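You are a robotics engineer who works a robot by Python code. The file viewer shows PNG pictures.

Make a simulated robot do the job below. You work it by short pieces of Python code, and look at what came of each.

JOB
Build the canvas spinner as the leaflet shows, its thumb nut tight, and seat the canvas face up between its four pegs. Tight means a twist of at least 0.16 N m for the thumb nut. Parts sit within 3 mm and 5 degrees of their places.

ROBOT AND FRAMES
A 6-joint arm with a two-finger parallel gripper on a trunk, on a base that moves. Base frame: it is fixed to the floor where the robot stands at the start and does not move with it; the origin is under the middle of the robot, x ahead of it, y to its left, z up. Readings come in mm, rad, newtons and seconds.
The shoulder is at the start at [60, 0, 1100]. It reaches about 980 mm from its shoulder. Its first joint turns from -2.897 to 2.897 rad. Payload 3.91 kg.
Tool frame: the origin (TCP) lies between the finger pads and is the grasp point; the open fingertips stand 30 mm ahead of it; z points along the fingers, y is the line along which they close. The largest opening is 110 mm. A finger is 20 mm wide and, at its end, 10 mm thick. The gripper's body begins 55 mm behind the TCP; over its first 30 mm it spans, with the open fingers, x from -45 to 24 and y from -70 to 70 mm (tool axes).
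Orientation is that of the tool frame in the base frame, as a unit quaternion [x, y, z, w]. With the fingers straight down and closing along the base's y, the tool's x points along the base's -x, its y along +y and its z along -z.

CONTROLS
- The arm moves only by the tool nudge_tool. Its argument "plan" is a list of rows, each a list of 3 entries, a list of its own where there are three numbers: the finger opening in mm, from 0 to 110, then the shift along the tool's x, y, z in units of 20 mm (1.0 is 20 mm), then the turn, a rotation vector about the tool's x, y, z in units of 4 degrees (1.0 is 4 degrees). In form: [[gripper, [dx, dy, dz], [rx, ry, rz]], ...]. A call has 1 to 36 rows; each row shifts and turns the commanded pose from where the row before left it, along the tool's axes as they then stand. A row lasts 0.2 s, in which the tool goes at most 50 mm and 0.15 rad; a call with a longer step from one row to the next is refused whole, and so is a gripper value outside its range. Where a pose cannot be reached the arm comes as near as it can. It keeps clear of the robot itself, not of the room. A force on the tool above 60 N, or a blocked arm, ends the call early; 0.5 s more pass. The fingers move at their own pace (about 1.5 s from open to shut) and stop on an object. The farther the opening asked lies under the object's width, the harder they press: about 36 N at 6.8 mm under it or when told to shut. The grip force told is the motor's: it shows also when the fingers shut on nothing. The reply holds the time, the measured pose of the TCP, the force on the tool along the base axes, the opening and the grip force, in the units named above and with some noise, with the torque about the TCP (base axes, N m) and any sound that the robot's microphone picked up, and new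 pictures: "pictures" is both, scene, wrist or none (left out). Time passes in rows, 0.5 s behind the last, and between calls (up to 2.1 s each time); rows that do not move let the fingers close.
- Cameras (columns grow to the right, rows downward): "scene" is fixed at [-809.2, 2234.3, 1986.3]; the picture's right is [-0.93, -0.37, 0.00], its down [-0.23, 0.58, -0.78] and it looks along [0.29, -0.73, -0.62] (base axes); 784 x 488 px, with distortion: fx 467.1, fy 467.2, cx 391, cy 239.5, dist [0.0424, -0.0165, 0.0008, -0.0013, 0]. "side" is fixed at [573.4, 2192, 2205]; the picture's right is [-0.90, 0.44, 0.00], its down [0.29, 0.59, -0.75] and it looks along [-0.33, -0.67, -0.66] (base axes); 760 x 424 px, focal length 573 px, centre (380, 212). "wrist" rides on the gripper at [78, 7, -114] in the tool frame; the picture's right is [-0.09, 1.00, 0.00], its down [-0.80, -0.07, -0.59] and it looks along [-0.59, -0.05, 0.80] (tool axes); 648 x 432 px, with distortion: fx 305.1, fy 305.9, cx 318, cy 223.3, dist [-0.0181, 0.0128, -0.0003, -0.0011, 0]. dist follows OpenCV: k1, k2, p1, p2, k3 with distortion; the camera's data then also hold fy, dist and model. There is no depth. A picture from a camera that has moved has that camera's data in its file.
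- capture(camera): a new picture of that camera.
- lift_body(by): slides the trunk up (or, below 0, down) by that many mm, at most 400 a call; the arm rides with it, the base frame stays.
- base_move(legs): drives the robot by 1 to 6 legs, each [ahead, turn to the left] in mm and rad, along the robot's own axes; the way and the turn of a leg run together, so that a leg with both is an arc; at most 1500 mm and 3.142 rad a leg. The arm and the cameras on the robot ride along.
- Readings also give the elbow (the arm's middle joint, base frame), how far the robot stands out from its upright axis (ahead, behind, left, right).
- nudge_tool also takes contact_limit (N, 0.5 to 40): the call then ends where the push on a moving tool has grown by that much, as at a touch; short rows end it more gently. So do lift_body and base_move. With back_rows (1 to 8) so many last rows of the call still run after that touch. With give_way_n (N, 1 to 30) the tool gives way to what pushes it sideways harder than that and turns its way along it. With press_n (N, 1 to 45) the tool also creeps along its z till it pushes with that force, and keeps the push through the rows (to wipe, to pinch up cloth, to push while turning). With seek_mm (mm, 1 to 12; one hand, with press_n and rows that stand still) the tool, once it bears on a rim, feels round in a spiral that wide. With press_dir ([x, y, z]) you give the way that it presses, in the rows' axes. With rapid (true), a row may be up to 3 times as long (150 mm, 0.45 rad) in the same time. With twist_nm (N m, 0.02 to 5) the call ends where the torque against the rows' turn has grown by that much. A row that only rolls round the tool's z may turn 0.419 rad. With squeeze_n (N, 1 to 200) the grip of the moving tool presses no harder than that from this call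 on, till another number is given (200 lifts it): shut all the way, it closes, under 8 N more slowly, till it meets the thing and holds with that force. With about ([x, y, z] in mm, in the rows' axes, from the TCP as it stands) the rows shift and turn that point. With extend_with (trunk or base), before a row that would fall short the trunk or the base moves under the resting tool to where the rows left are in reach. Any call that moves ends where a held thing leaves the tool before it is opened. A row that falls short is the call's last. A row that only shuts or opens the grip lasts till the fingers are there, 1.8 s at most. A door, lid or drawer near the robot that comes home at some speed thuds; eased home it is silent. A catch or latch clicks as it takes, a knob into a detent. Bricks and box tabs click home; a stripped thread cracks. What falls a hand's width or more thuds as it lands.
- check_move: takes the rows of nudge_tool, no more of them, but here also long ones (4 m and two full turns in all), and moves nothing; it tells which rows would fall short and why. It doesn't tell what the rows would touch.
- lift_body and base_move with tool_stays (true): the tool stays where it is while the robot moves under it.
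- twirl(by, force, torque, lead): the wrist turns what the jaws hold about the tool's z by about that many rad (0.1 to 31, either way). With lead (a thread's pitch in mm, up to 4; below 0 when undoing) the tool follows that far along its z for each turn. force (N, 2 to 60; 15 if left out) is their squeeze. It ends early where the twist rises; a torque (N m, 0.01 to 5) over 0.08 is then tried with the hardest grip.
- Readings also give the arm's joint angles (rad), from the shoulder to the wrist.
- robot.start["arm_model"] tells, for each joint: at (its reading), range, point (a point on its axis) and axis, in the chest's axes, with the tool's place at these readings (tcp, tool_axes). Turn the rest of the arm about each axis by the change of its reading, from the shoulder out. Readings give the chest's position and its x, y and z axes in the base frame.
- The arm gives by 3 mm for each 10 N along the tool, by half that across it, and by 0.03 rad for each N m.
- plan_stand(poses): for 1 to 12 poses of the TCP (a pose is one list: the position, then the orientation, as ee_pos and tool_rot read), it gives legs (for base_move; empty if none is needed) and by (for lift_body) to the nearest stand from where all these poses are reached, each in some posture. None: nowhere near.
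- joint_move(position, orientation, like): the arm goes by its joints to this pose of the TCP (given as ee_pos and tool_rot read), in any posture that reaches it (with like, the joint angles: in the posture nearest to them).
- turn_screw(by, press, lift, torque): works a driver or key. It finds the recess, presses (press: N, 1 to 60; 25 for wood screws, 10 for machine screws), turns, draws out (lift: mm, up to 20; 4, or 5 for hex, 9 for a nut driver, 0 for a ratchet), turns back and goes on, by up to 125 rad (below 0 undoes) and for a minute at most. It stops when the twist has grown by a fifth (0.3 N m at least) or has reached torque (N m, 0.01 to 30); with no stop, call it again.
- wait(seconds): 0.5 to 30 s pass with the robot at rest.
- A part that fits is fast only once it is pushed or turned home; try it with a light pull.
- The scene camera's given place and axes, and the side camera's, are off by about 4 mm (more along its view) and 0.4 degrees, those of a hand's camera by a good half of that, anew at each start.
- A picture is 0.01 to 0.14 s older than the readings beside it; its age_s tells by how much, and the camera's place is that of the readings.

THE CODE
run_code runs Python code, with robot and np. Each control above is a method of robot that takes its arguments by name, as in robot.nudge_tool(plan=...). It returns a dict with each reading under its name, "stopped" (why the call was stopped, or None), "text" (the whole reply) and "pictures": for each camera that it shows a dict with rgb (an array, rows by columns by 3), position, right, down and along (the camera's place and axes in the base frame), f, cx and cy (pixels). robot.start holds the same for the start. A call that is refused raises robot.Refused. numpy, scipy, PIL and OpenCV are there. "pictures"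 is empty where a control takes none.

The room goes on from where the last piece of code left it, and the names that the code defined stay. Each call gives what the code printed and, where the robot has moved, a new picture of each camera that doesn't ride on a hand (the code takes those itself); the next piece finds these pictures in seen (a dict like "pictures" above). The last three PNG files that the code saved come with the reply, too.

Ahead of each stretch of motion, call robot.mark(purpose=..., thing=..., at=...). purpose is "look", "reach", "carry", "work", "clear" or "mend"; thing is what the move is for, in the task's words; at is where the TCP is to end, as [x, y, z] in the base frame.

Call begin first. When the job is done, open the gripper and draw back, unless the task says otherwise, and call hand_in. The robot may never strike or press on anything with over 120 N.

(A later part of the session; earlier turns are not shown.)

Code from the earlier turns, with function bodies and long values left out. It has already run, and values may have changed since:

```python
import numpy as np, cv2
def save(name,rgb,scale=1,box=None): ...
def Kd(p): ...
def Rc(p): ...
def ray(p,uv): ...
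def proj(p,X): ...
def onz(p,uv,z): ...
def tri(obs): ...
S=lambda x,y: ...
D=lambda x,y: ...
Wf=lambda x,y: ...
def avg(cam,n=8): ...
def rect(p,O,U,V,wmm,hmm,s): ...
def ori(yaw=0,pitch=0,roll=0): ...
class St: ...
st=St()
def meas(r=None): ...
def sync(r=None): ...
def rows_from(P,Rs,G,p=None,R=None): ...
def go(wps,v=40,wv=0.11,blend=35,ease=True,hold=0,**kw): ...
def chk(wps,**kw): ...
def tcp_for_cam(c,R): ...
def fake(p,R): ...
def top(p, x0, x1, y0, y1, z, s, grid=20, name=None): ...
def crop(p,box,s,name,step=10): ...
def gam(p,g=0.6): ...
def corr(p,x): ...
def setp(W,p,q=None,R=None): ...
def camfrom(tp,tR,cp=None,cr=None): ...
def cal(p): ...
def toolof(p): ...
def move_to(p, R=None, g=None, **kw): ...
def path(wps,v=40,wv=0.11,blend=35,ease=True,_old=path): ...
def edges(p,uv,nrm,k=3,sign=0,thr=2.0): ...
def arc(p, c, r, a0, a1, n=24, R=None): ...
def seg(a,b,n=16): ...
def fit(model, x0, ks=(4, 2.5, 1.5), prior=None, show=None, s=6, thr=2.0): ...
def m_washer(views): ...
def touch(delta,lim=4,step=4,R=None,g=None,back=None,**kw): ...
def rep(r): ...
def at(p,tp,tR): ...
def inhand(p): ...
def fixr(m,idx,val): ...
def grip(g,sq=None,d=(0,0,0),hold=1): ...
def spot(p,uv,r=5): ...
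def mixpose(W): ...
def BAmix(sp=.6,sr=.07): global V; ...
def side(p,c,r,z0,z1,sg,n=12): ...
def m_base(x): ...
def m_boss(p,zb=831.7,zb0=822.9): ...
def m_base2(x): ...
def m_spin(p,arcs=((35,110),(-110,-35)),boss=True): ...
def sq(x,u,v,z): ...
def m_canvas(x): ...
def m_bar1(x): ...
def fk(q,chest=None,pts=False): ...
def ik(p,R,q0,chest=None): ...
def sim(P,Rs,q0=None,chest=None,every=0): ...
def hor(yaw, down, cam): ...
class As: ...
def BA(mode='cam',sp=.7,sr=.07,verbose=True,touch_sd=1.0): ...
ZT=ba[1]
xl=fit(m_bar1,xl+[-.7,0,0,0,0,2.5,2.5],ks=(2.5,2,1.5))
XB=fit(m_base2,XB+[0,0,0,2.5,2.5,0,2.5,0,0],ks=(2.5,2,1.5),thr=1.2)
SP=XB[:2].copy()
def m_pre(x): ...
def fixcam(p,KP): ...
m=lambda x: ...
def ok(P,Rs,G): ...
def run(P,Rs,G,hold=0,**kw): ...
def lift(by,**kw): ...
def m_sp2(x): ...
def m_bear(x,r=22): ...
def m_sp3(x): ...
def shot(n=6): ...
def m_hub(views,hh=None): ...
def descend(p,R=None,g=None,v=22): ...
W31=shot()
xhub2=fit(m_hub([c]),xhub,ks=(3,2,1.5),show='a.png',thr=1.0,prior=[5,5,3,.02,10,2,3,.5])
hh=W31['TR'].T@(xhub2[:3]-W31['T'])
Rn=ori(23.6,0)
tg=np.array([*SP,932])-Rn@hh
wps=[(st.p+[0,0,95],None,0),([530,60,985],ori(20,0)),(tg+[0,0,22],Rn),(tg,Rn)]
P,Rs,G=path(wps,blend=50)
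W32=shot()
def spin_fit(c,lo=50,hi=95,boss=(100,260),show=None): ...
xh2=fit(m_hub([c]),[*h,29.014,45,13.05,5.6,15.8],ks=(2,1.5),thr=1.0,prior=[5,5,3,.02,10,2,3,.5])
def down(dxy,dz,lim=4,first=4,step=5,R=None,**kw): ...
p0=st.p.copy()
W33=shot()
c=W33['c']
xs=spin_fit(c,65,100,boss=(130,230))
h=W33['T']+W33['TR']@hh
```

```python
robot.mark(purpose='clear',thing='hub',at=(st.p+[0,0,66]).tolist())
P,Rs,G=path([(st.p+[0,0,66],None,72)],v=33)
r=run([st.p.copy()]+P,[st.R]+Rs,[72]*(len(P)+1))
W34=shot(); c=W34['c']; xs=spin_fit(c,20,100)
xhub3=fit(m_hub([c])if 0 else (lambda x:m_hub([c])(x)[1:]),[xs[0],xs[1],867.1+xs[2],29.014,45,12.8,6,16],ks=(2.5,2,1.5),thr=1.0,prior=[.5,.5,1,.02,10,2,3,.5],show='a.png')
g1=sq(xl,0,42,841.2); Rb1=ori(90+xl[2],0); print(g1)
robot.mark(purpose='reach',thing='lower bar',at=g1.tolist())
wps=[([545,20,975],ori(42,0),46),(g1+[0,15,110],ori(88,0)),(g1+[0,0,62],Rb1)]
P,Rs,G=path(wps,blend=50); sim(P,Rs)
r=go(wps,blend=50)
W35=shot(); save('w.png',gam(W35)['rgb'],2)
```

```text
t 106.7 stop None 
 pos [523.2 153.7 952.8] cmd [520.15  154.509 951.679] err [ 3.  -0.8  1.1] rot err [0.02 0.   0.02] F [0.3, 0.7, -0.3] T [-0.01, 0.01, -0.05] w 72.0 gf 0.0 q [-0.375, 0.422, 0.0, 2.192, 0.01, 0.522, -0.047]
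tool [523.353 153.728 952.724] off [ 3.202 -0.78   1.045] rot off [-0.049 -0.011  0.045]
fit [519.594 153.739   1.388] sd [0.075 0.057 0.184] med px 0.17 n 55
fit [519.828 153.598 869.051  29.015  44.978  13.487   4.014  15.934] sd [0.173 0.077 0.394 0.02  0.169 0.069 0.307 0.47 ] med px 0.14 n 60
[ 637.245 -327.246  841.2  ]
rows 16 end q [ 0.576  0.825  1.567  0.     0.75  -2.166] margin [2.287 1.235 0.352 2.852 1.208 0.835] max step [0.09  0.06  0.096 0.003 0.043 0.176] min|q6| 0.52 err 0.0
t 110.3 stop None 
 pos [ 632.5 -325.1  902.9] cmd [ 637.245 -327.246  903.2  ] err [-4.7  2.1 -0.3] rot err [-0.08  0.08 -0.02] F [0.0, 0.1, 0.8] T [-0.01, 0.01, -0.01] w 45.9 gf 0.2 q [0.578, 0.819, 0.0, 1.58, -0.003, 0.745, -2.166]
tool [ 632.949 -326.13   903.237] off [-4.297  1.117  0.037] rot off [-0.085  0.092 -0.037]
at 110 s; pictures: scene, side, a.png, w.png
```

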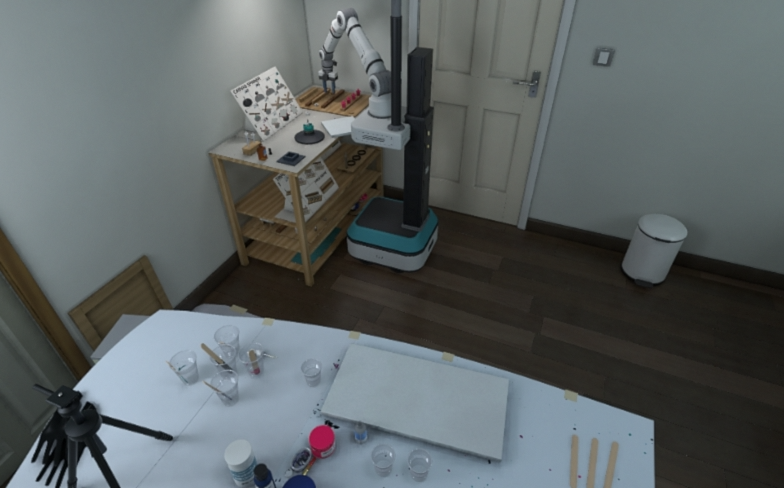

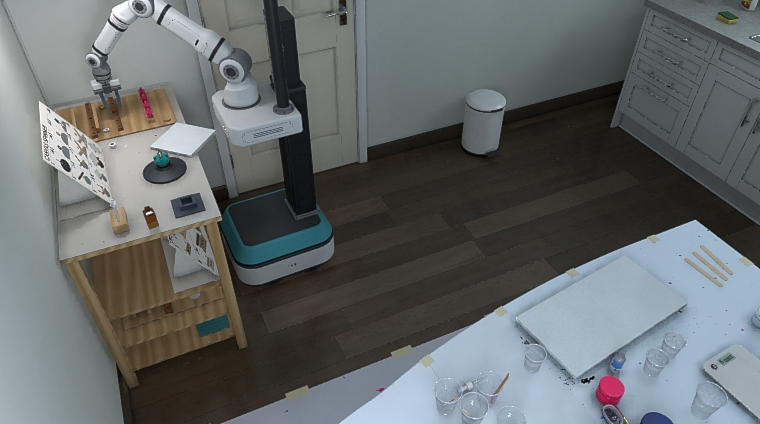

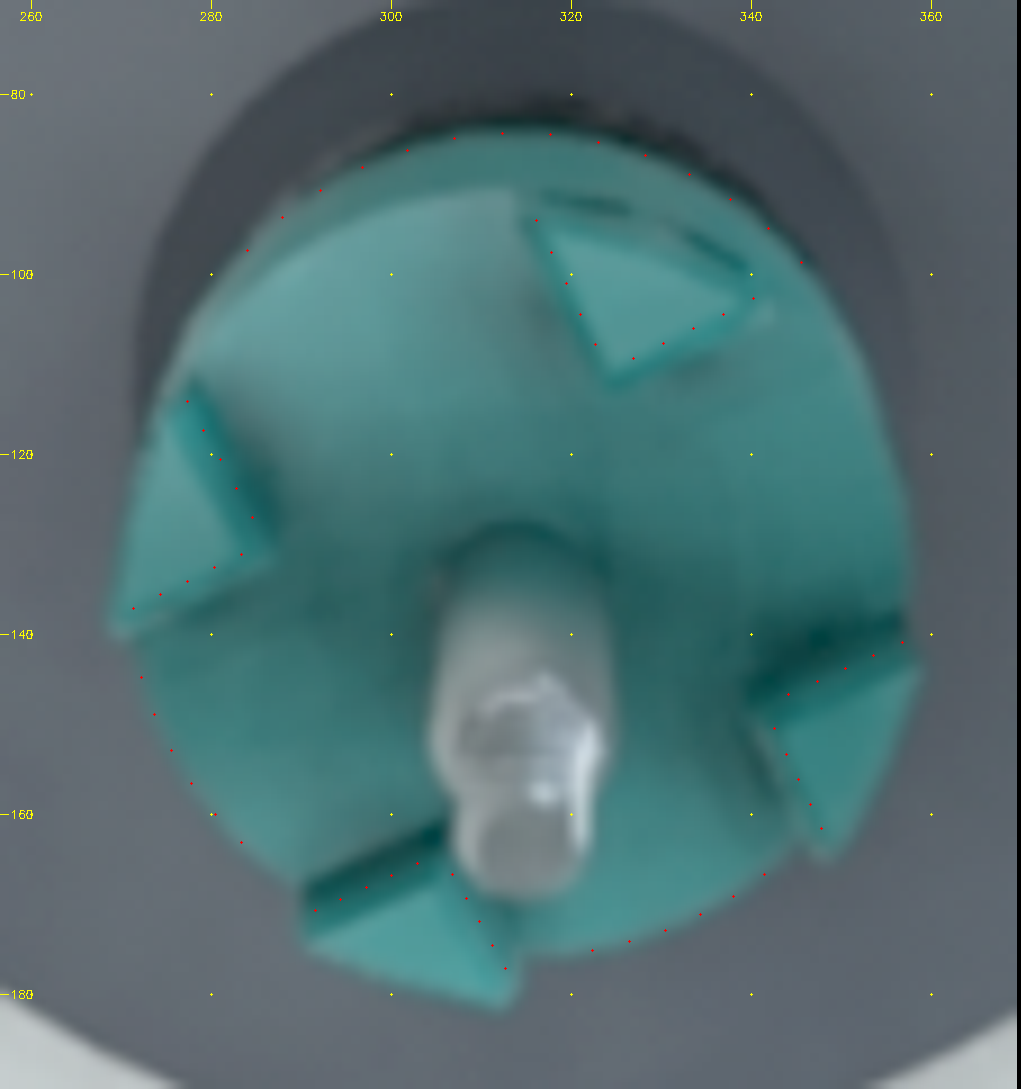

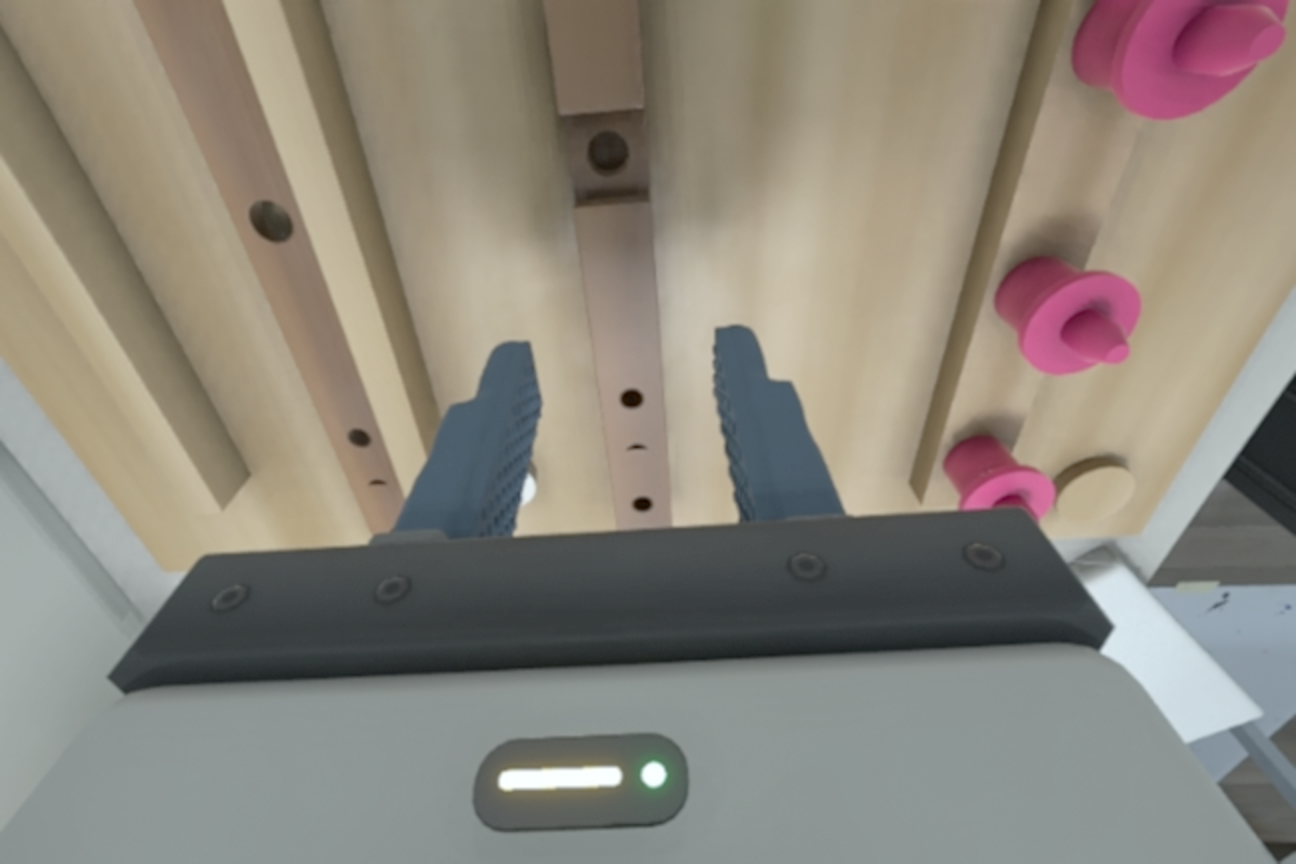

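```python
c=W35['c']
def m_barv(c,x,segs=((-60,-16),(16,125)),notch=True,holes=(82,134),ends=()):
    # x: cx,cy,yaw(of the bar's cross axis),ztop,[pitch]
    sl=x[4] if len(x)>4 else 0
    Q=lambda u,v,dz=0:sq(x,u,v,x[3]+dz+sl*v)
    o=[(c,seg(Q(s*12,a),Q(s*12,b),12)) for a,b in segs for s in(1,-1)]
    if notch: o+=[(c,seg(Q(-9,-12.7),Q(9,-12.7),8)),(c,arc(c,Q(0,0,-8),6.4,-180,180,16))]
    else: o+=[(c,arc(c,Q(0,0),6.4,-180,180,16))]
    o+=[(c,arc(c,Q(0,v),4.2,-180,180,12)) for v in holes]
    return o
xl2=fit(lambda x:m_barv(c,x),[638.1,-369.2,1.15,824.7],ks=(4,2.5,1.5),show='a.png',thr=1.2)
im=rect(gam(c),sq(xl2,14,150,xl2[3]),-(sq(xl2,0,1,0)-sq(xl2,0,0,0)),-(sq(xl2,1,0,0)-sq(xl2,0,0,0)),90,28,14).copy()
for v in range(60,151,5): cv2.line(im,((150-v)*14,0),((150-v)*14,12),(255,255,0),1); cv2.putText(im,str(v),((150-v)*14-10,26),0,.4,(255,255,0),1)
save('b.png',im)
print('bar2 centre',onz(c,(135.3,110),824.7),onz(c,(179.3,218.5),824.7))
```

```text
fit [ 635.928 -366.213    1.156  824.179] sd [0.04  0.061 0.039 0.166] med px 0.16 n 82
bar2 centre [ 740.502 -355.744  824.7  ] [ 740.531 -273.713  824.7  ]
at 110 s; pictures: a.png, b.png
```

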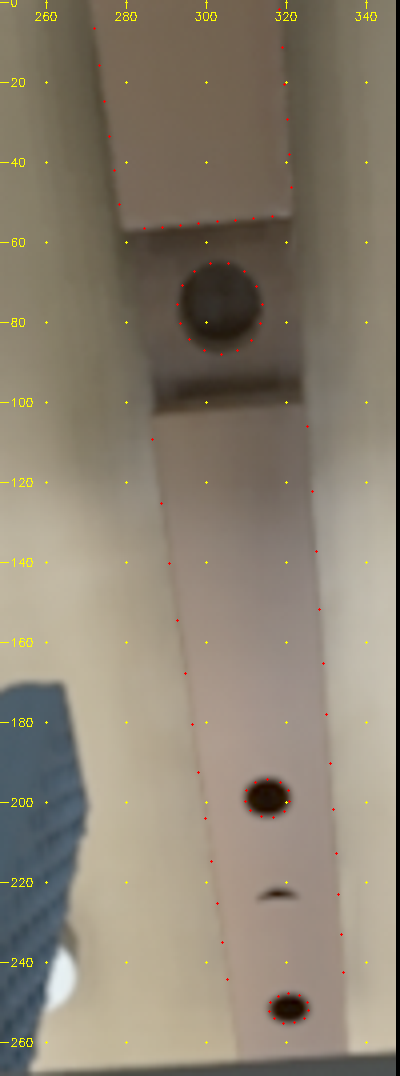

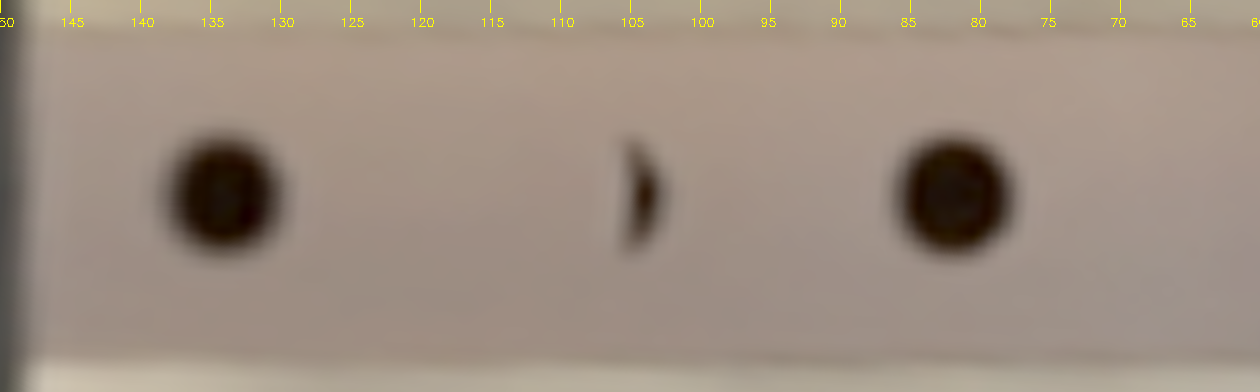

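```python
g1=sq(xl2,0,42,xl2[3]-16+2+30); print(g1)
r=descend(g1,Rb1)
r=grip(0,36,hold=4)
W36=shot(); c=W36['c']
mb=lambda x:m_barv(c,x,segs=((-35,-16),(16,30),(55,75)),holes=())
xl3=fit(mb,[*xl2,0],ks=(4,2.5,1.5),show='a.png',thr=1.2,prior=[5,5,3,3,.002])
print('in hand',W36['TR'].T@(sq(xl3,0,0,xl3[3])-W36['T']))
```

```text
[ 635.08  -324.221  840.179]
t 111.7 stop None 
 pos [ 637.2 -324.   839. ] cmd [ 635.08  -324.221  840.179] err [ 2.1  0.2 -1.2] rot err [-0.16 -0.   -0.02] F [-0.9, 0.6, 3.8] T [0.03, -0.01, 0.01] w 45.9 gf 0.1 q [0.572, 0.935, 0.0, 1.557, -0.003, 0.649, -2.159]
t 113.3 stop None 
 pos [ 637.1 -324.1  839.2] cmd [ 635.08  -324.221  840.179] err [ 2.   0.1 -1. ] rot err [ 0.    0.   -0.18] F [-0.2, 1.2, 3.5] T [0.08, 0.02, -0.05] w 23.4 gf 35.9 q [0.572, 0.935, 0.0, 1.555, 0.0, 0.651, -2.162]
   {'mean force': [0.13, 1.05, 3.67]}
tool [ 636.807 -324.98   840.149] off [ 1.726 -0.759 -0.03 ] rot off [-0.054 -0.052 -0.172]
fit [ 637.348 -366.822    0.579  824.926    0.002] sd [0.024 0.052 0.038 0.204 0.003] med px 0.16 n 97
in hand [41.831  0.192 15.263]
at 113 s; pictures: scene, side, a.png
```

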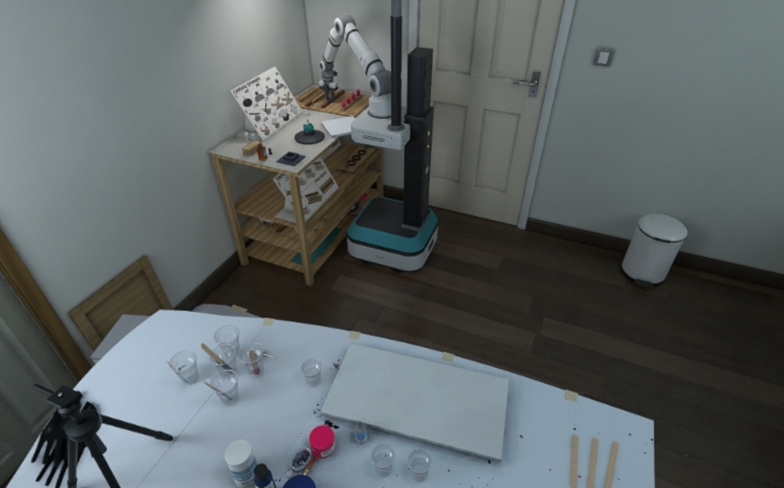

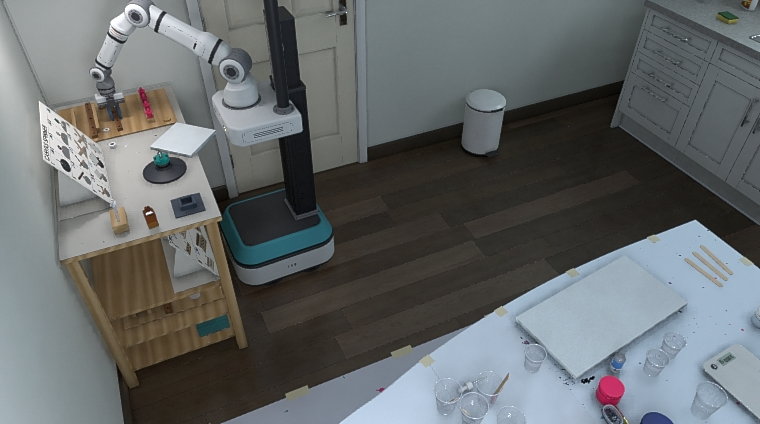

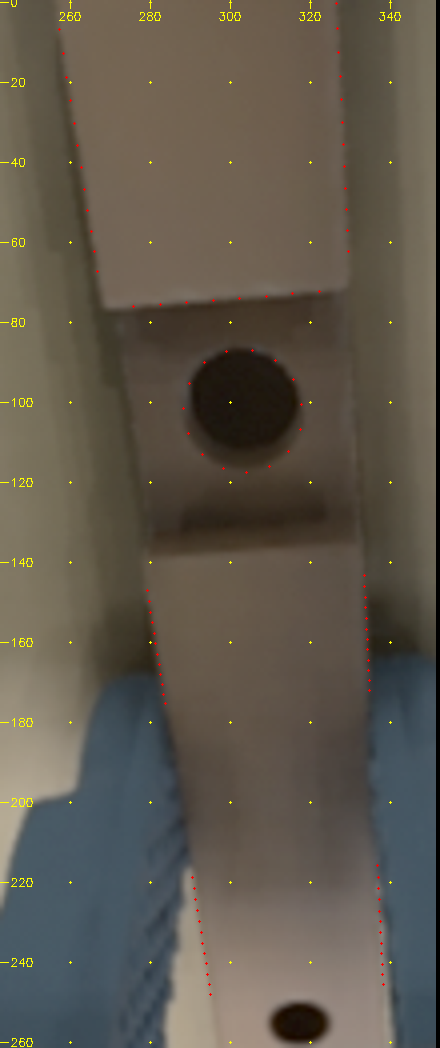

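```python
hb1=W36['TR'].T@(sq(xl3,0,0,xl3[3])-W36['T']); Rn=ori(135.4,0)
tg=np.array([*SP,933])-Rn@hb1
robot.mark(purpose='carry',thing='lower bar onto the hub',at=(tg-[0,0,50]).tolist())
wps=[(st.p+[0,0,100],None,0),([530,60,980],ori(127,0)),(tg+[0,0,22],Rn),(tg,Rn)]
P,Rs,G=path(wps,blend=50,v=36); sim(P,Rs)
r=go(wps,blend=50,v=36)
W37=shot(); c=W37['c']; save('w.png',gam(W37)['rgb'],2)
```

```text
rows 21 end q [-0.476  0.406  2.245  0.     0.49  -1.887] margin [2.289 1.124 0.316 2.862 1.233 0.808] max step [0.086 0.058 0.087 0.    0.051 0.047] min|q6| 0.49 err 0.0
t 117.9 stop None 
 pos [490.7 181.5 947.4] cmd [490.201 182.602 948.263] err [ 0.5 -1.1 -0.9] rot err [0.13 0.32 0.19] F [0.3, 0.0, -1.5] T [0.02, 0.02, -0.02] w 23.4 gf 36.1 q [-0.469, 0.405, 0.0, 2.244, 0.01, 0.496, -1.906]
tool [490.624 181.504 947.969] off [ 0.422 -1.098 -0.294] rot off [0.099 0.294 0.172]
at 118 s; pictures: scene, side, w.png
```

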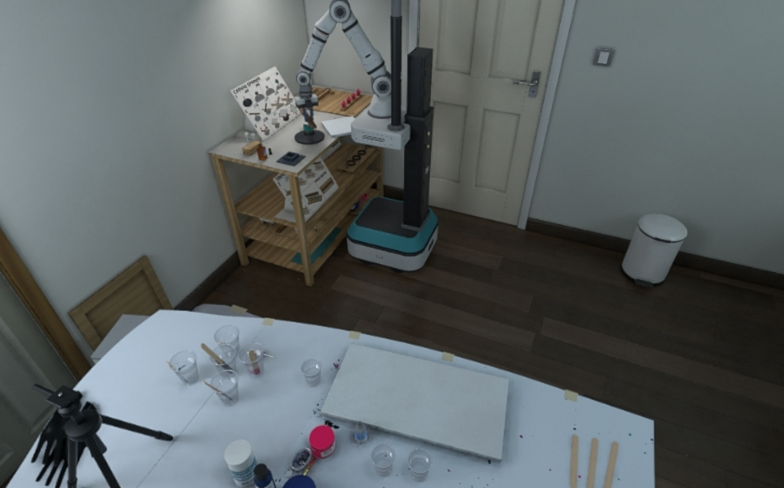

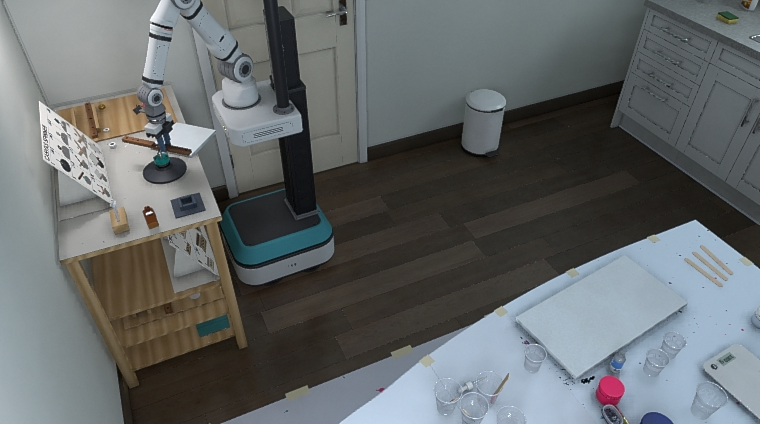

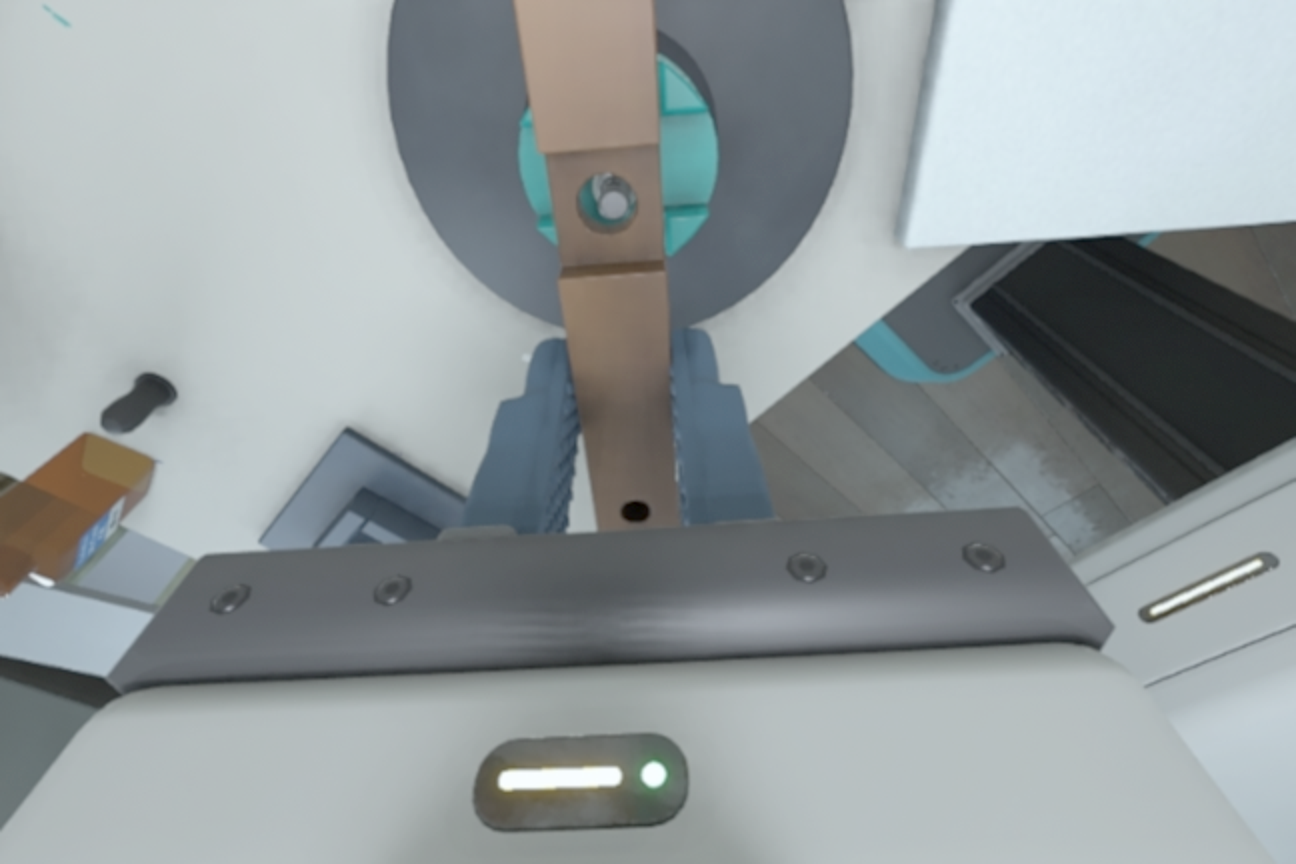

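```python
c=W37['c']; b0=W37['T']+W37['TR']@hb1
xl4=fit(mb,[b0[0],b0[1],45.2,b0[2],0],ks=(3,2,1.5),thr=1.2,prior=[5,5,3,3,.02],show='a.png')
xs=spin_fit(c,25,100,boss=None,show='b.png')
tipz=908.2+xs[2]
xt=fit(lambda x:[(c,arc(c,[x[0],x[1],tipz],x[2],-180,180,16))],[*onz(c,(306.2,101.7),tipz)[:2],3.3],ks=(2,1.5))
print('bar hole',xl4[:2],'tip',xt[:2],'base',xs[:2],'corr',xt[:2]-xl4[:2],xs[:2]-xl4[:2])
def m_lugs(x):
    o=[]; z=867.1+xs[2]+5
    for yaw,s in((0,1),(0,-1)):
        fr=[x[0],x[1],x[2]]
        o.append((c,seg(sq(fr,-16,s*13,z),sq(fr,-24,s*13,z),8)))
    o.append((c,seg(sq(fr,-13,-15,z),sq(fr,-13,-24,z),8)))
    return o
top(gam(c),480,560,113,193,873,12,grid=10,name='c.png');
```

```text
fit [520.338 152.337  45.117 930.65    0.002] sd [0.04  0.057 0.042 0.228 0.006] med px 0.18 n 97
fit [517.183 154.35    0.443] sd [0.107 0.154 0.216] med px 0.09 n 32
fit [516.963 154.756   3.106] sd [0.072 0.072 0.052] med px 0.19 n 16
bar hole [520.338 152.337] tip [516.963 154.756] base [517.183 154.35 ] corr [-3.375  2.419] [-3.156  2.013]
at 118 s; pictures: a.png, b.png, c.png
```

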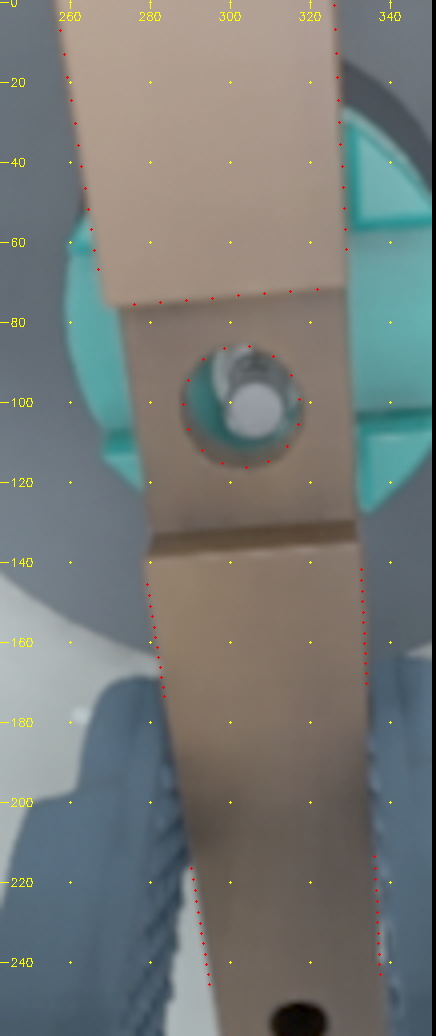

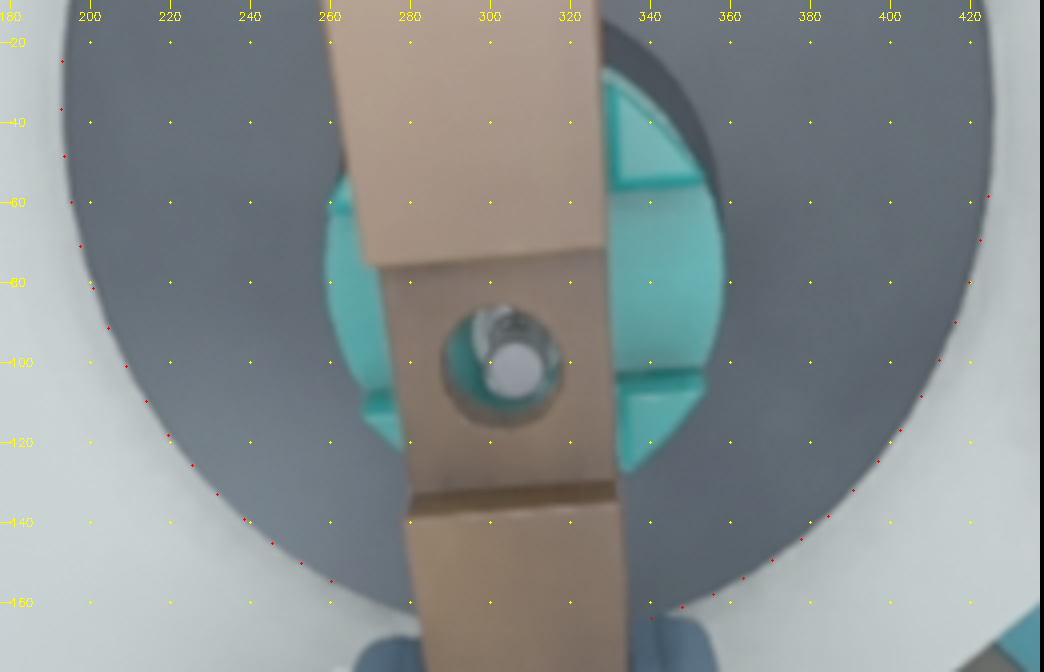

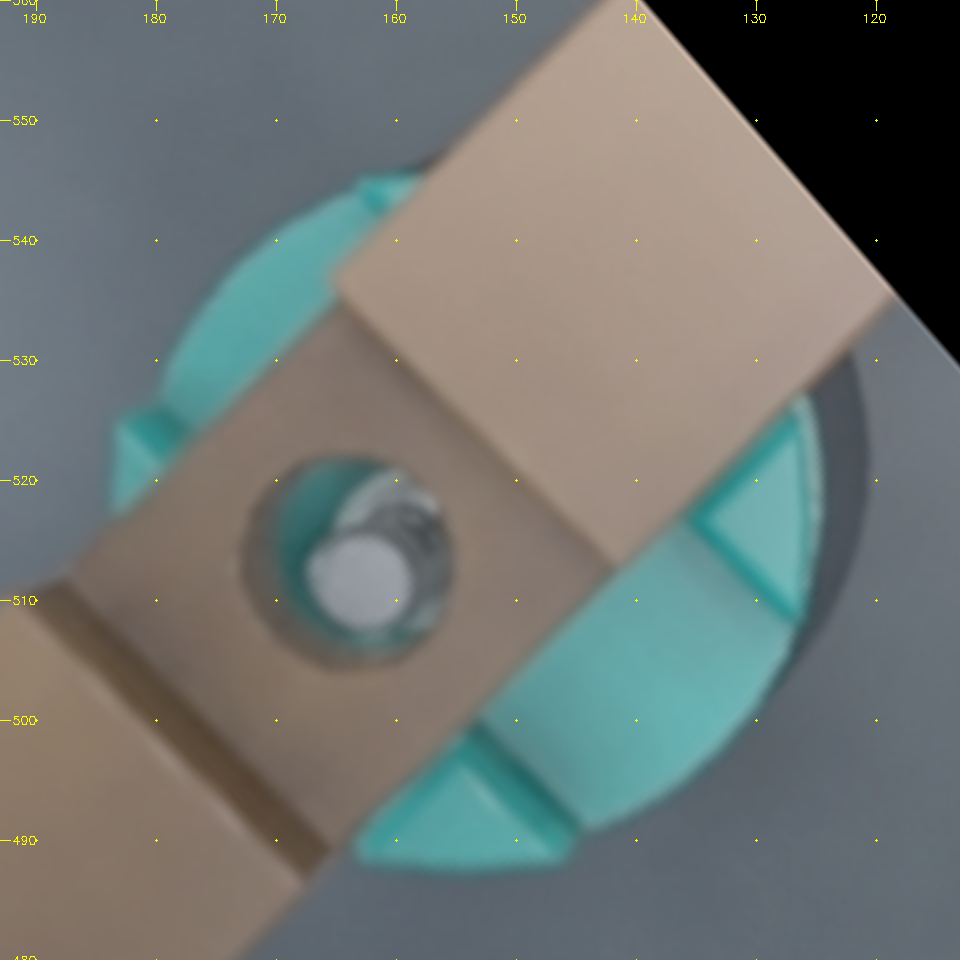

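```python
r=down((-3.3,2.3),45.5,lim=7,first=2.5,step=4.5)
W38=shot(); c=W38['c']; xs=spin_fit(c,40,95,boss=None); b0=W38['T']+W38['TR']@hb1
xl4=fit(mb,[b0[0],b0[1],45.2,b0[2],0],ks=(3,2,1.5),thr=1.2,prior=[5,5,3,3,.02])
print('corr',xs[:2]-xl4[:2],'bar bottom over hub top',xl4[3]-16-867.1-xs[2],b0[2]-16-867.1-xs[2]); save('w.png',gam(W38)['rgb'][:280,150:480],4)
```

```text
t 120.7 stop None 
 pos [485.7 184.4 902.6] cmd [487.324 183.804 902.469] err [-1.6  0.6  0.1] rot err [-0.14 -0.4   0.23] F [1.7, 0.0, 0.6] T [0.04, -0.05, 0.1] w 23.4 gf 36.4 q [-0.483, 0.51, 0.0, 2.264, -0.003, 0.365, -1.881]
tool [485.737 184.421 902.89 ] off [-1.587  0.617  0.422] rot off [-0.15  -0.453  0.138]
fit [516.881 154.856   0.662] sd [0.095 0.163 0.163] med px 0.08 n 32
fit [515.726 155.199  45.233 885.964  -0.009] sd [0.037 0.052 0.04  0.219 0.006] med px 0.15 n 91
corr [ 1.155 -0.343] bar bottom over hub top 2.201742480824722 3.9740922481858285
at 121 s; pictures: scene, side, w.png
```

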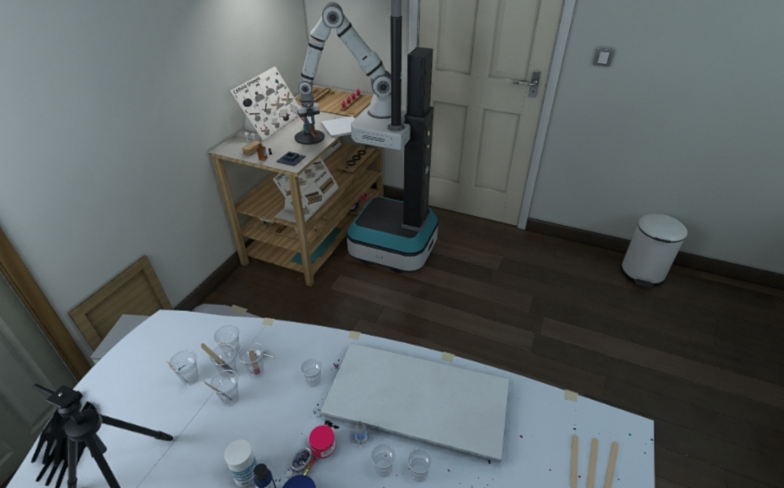

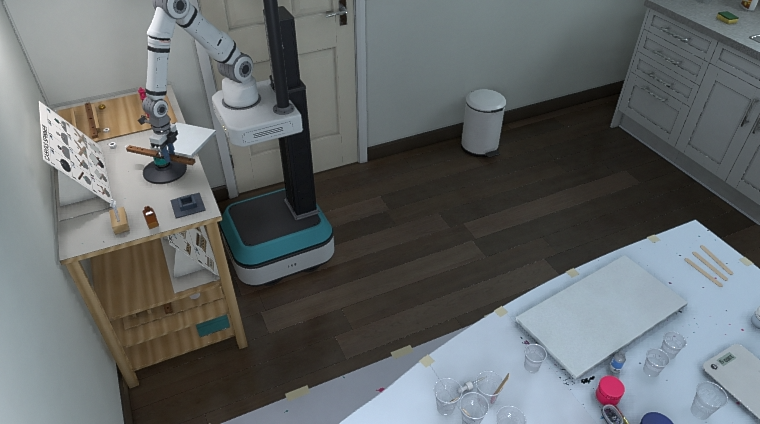

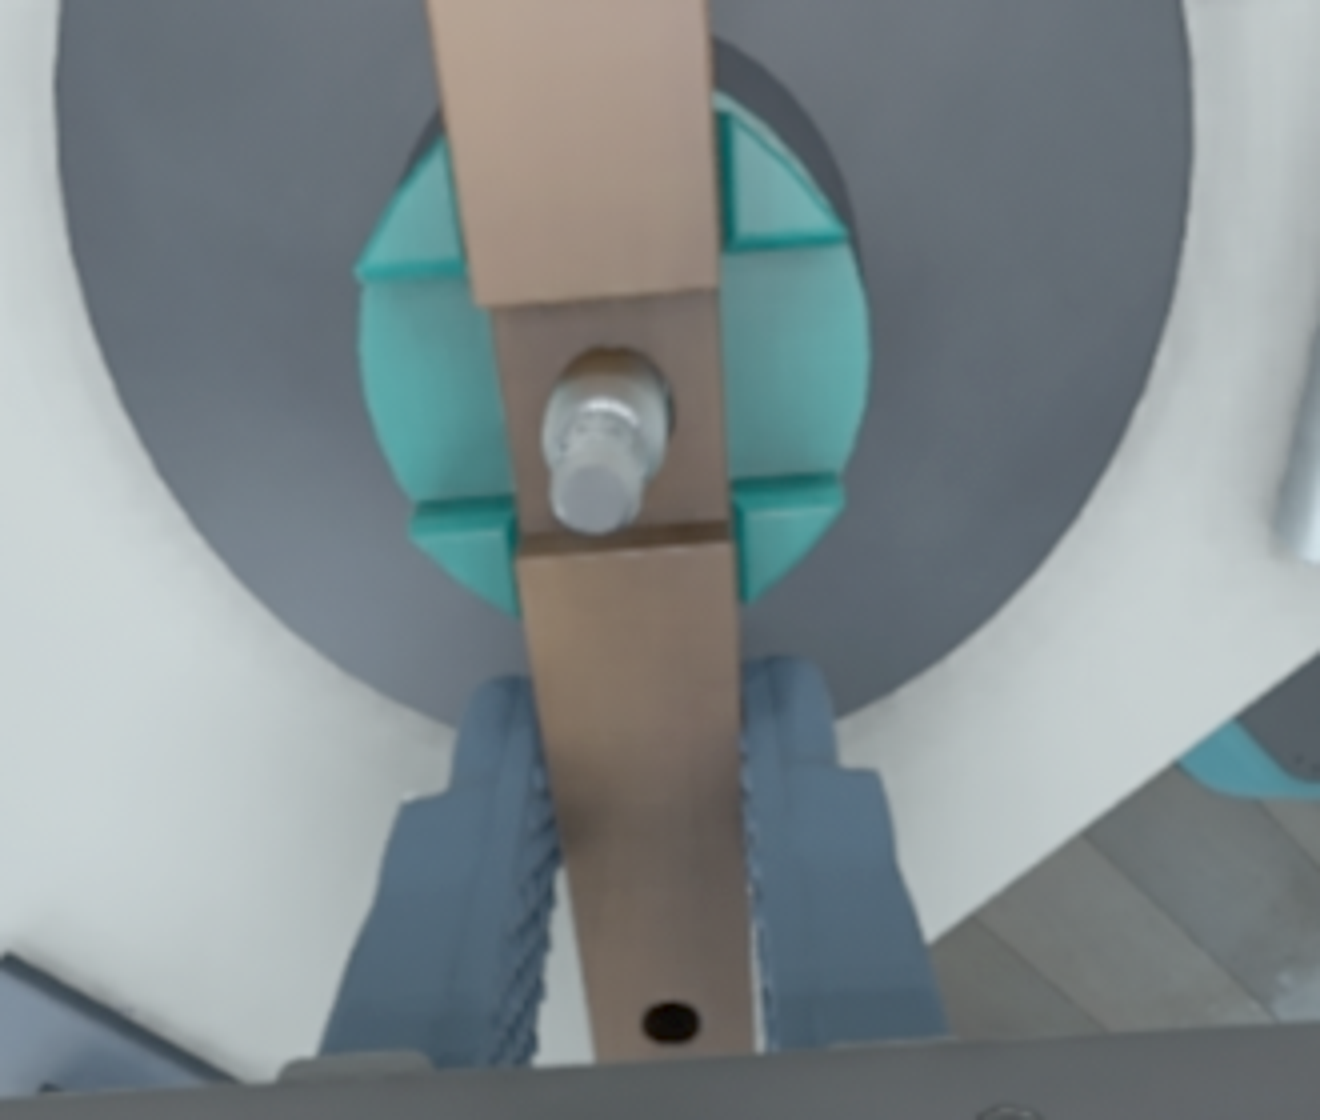

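```python
p0=st.p.copy()
r=run([p0+[.4,0,-1.8],p0+[.6,0,-3.4]],[st.R]*2,[0,0],hold=2)
W38=shot(); c=W38['c']; xs=spin_fit(c,40,95,boss=None); b0=W38['T']+W38['TR']@hb1
xl4=fit(mb,[b0[0],b0[1],45.2,b0[2]-1.5,0],ks=(3,2,1.5),thr=1.2,prior=[5,5,3,3,.02])
print('corr',xs[:2]-xl4[:2],'bar bottom over hub top',xl4[3]-16-867.1-xs[2],b0[2]-16-867.1-xs[2])
```

```text
t 121.6 stop None 
 pos [485.4 185.4 898.7] cmd [486.337 184.421 899.49 ] err [-0.9  1.  -0.8] rot err [0.01 0.05 0.13] F [2.7, 1.2, -0.3] T [-0.02, -0.07, 0.13] w 23.4 gf 36.1 q [-0.483, 0.517, 0.0, 2.265, -0.003, 0.356, -1.885]
   {'mean force': [2.88, 1.0, 0.95]}
tool [485.216 184.273 899.041] off [-1.121 -0.148 -0.449] rot off [0.056 0.011 0.215]
fit [516.331 154.881   0.032] sd [0.091 0.156 0.154] med px 0.09 n 32
fit [515.365 155.136  45.454 882.211  -0.011] sd [0.038 0.054 0.042 0.221 0.006] med px 0.18 n 93
corr [ 0.966 -0.255] bar bottom over hub top -0.9211257355487056 0.7200553890597597
at 122 s; pictures: scene, side
```

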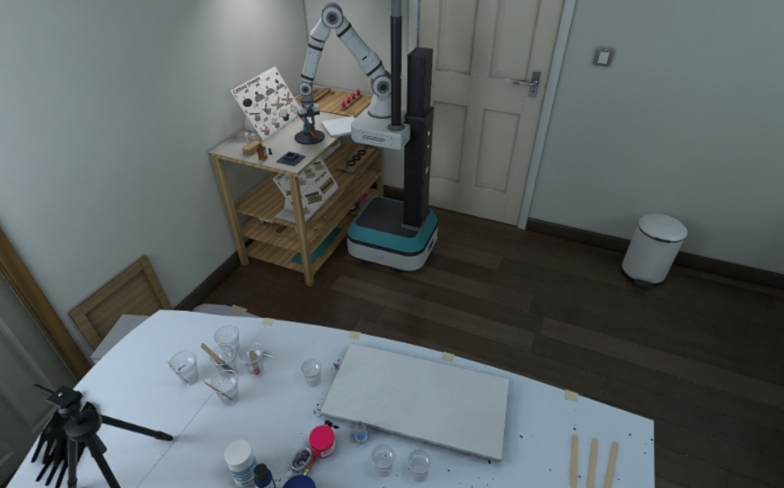

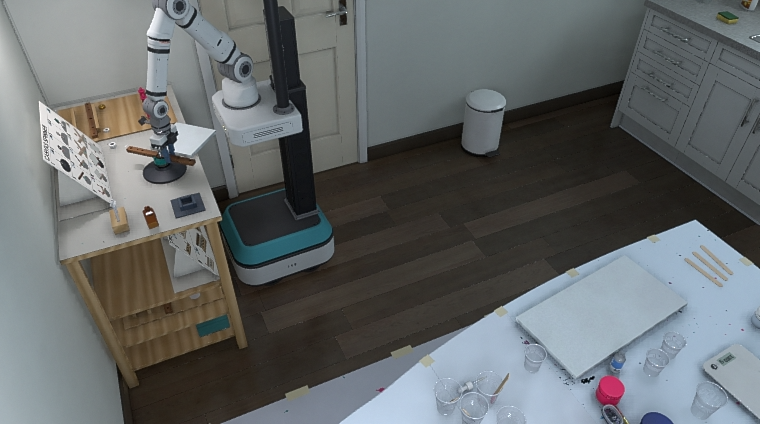

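```python
robot.mark(purpose='clear',thing='lower bar',at=(st.p+[0,0,55]).tolist())
st0=st.p+[.4,.1,0]
with As(st0,st.R): P,Rs,G=path([(st0+[0,0,55],None,42)],v=30)
r=run([st0]+P,[st.R]+Rs,[42]*(len(P)+1))
W39=shot(); save('a.png',gam(W39)['rgb'][:280,150:480],3)
g2=np.array([741.5,-227,841.2]); Rb2=ori(90,0)
robot.mark(purpose='reach',thing='upper bar',at=g2.tolist())
wps=[([545,70,978],ori(125,0),42),([690,-215,965],ori(93,0)),(g2+[0,0,95],Rb2),(g2+[0,0,55],Rb2)]
P,Rs,G=path(wps,blend=45); sim(P,Rs)
r=go(wps,blend=45)
W40=shot(); save('w.png',gam(W40)['rgb'],2)
```

```text
t 123.8 stop None 
 pos [486.3 184.6 953.4] cmd [485.616 184.373 954.041] err [ 0.7  0.2 -0.6] rot err [ 0.06 -0.   -0.49] F [-0.1, 0.7, -0.9] T [-0.02, 0.02, 0.03] w 42.2 gf 0.1 q [-0.483, 0.384, 0.0, 2.255, -0.002, 0.499, -1.878]
tool [485.978 184.52  953.914] off [ 0.361  0.148 -0.128] rot off [ 0.03  -0.05  -0.598]
rows 16 end q [ 0.356  0.935  1.355  0.     0.852 -1.927] margin [2.379 1.124 0.311 2.86  1.105 0.952] max step [0.094 0.097 0.131 0.001 0.048 0.041] min|q6| 0.5 err 0.0
t 127.6 stop None 
 pos [ 740.5 -227.2  894.1] cmd [ 741.5 -227.   896.2] err [-1.  -0.2 -2.1] rot err [0.   0.49 0.24] F [-0.1, -0.6, 0.1] T [-0.04, 0.01, -0.02] w 42.2 gf 0.1 q [0.358, 0.939, 0.0, 1.346, -0.002, 0.862, -1.932]
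tool [ 740.752 -227.607  895.353] off [-0.748 -0.607 -0.847] rot off [0.021 0.396 0.227]
at 128 s; pictures: scene, side, a.png, w.png
```

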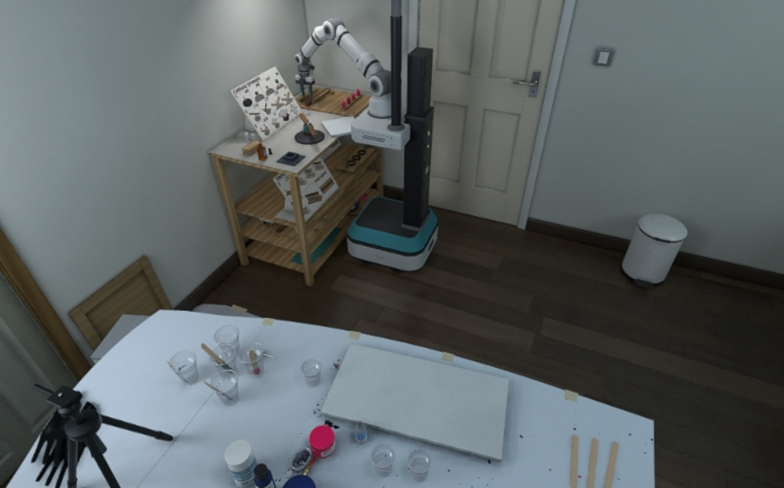

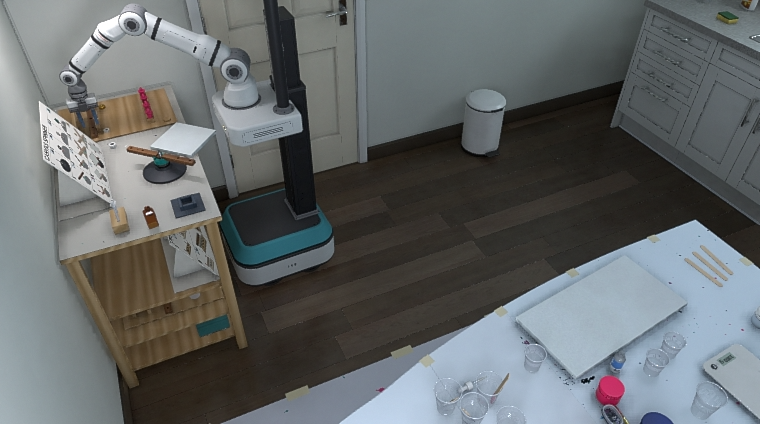

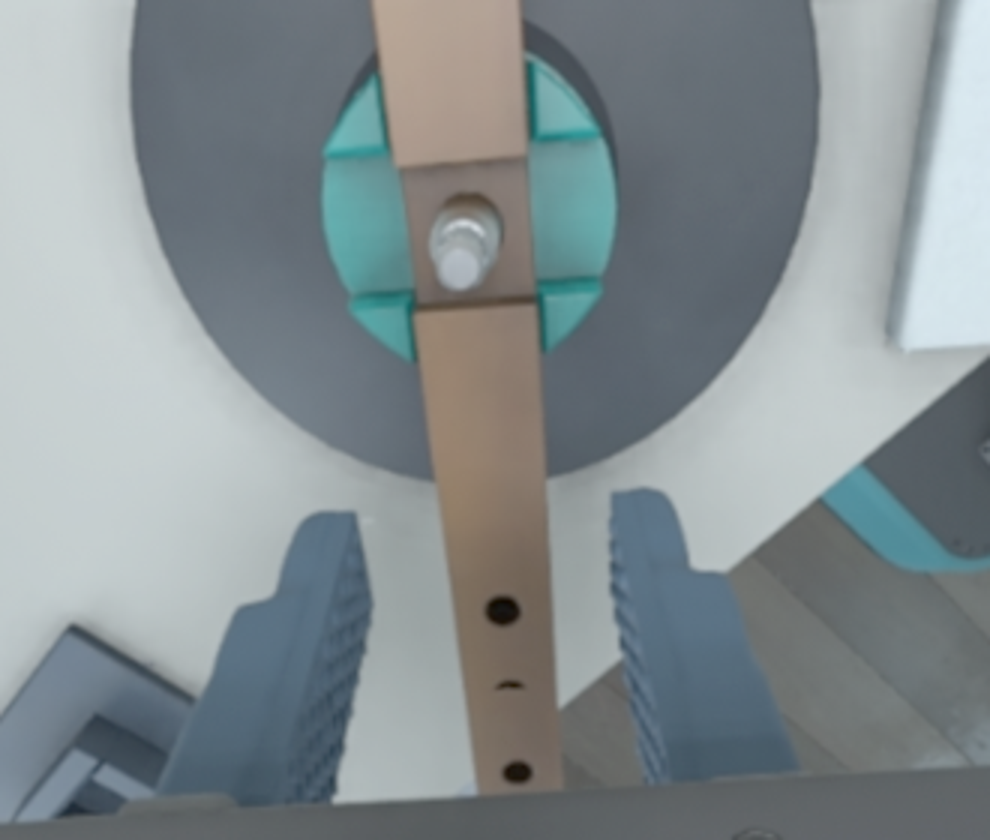

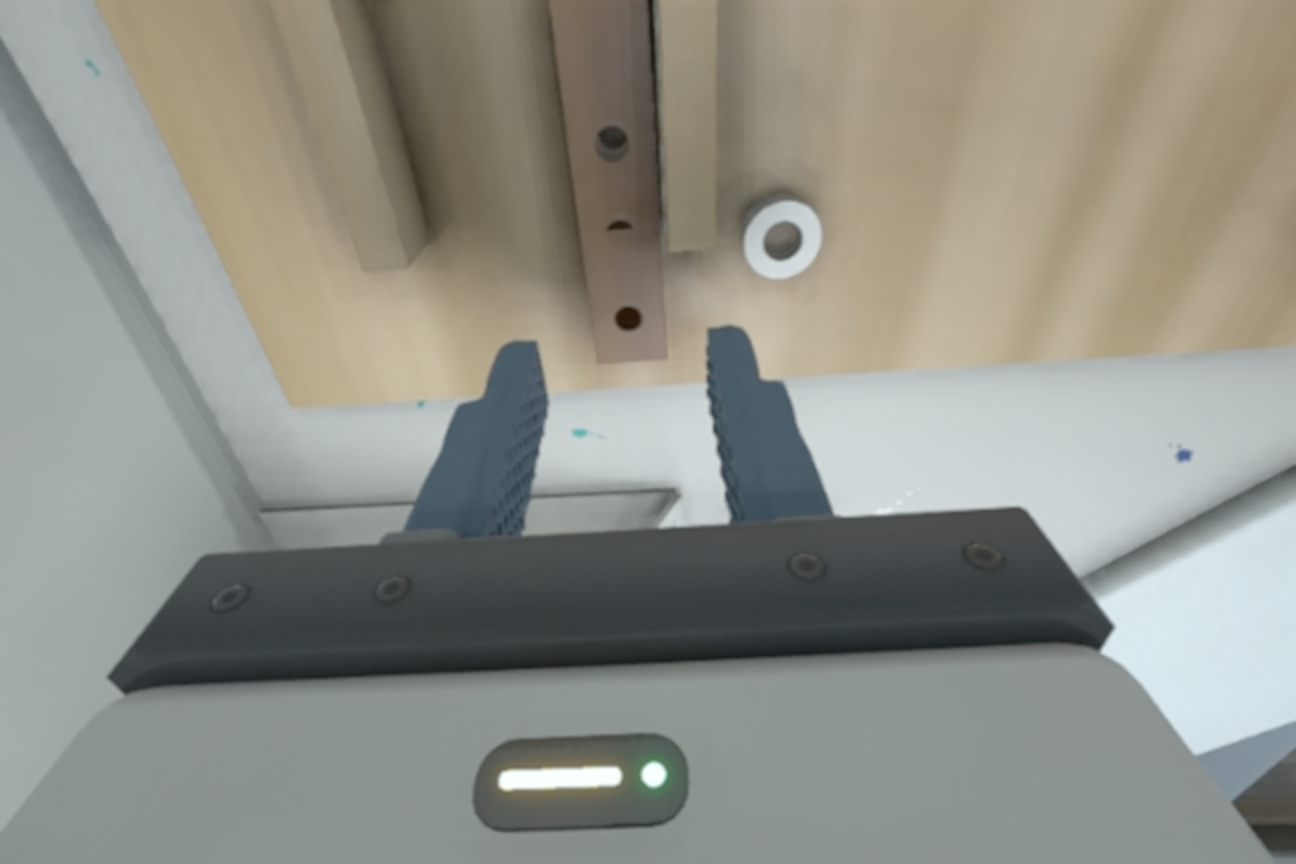

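```python
c=W40['c']
def m_end(x):
    Q=lambda u,v:sq(x,u,v,x[3])
    return [(c,seg(Q(12,55),Q(12,145),16)),(c,seg(Q(-12,112),Q(-12,145),8)),(c,seg(Q(-9,150),Q(9,150),8)),(c,arc(c,Q(0,82),4.2,-180,180,12)),(c,arc(c,Q(0,134),4.2,-180,180,12))]
xu=fit(m_end,[740.5,-356,0,824.7],ks=(4,2.5,1.5),thr=1.2,show='a.png')
print('rail1 end',onz(c,(334.5,125),834),onz(c,(357,124),834),'rail2 end',onz(c,(182,135),834),onz(c,(203,134),834))
def m_ring(c,ro=None,hgt=None):
    return lambda x:[(c,arc(c,x[:3],x[3],-180,180,24)),(c,arc(c,x[:3],x[4],110,250,10))]
s0=onz(c,(391,119),817.5); xsp=fit(lambda x:m_ring(c)([x[0],x[1],817.5,x[2],x[3]]),[s0[0],s0[1],12,6.2],ks=(3,2,1.5))
crop(gam(W40),(280,55,430,190),8,'b.png')
```

```text
fit [ 740.404 -355.459    0.011  824.823] sd [0.161 0.137 0.085 0.317] med px 0.15 n 55
rail1 end [ 726.246 -245.635  834.   ] [ 713.29  -245.195  834.   ] rail2 end [ 815.676 -246.98   834.   ] [ 803.233 -246.555  834.   ]
fit [ 690.274 -240.299   12.055    6.126] sd [0.053 0.055 0.041 0.075] med px 0.07 n 34
at 128 s; pictures: a.png, b.png
```

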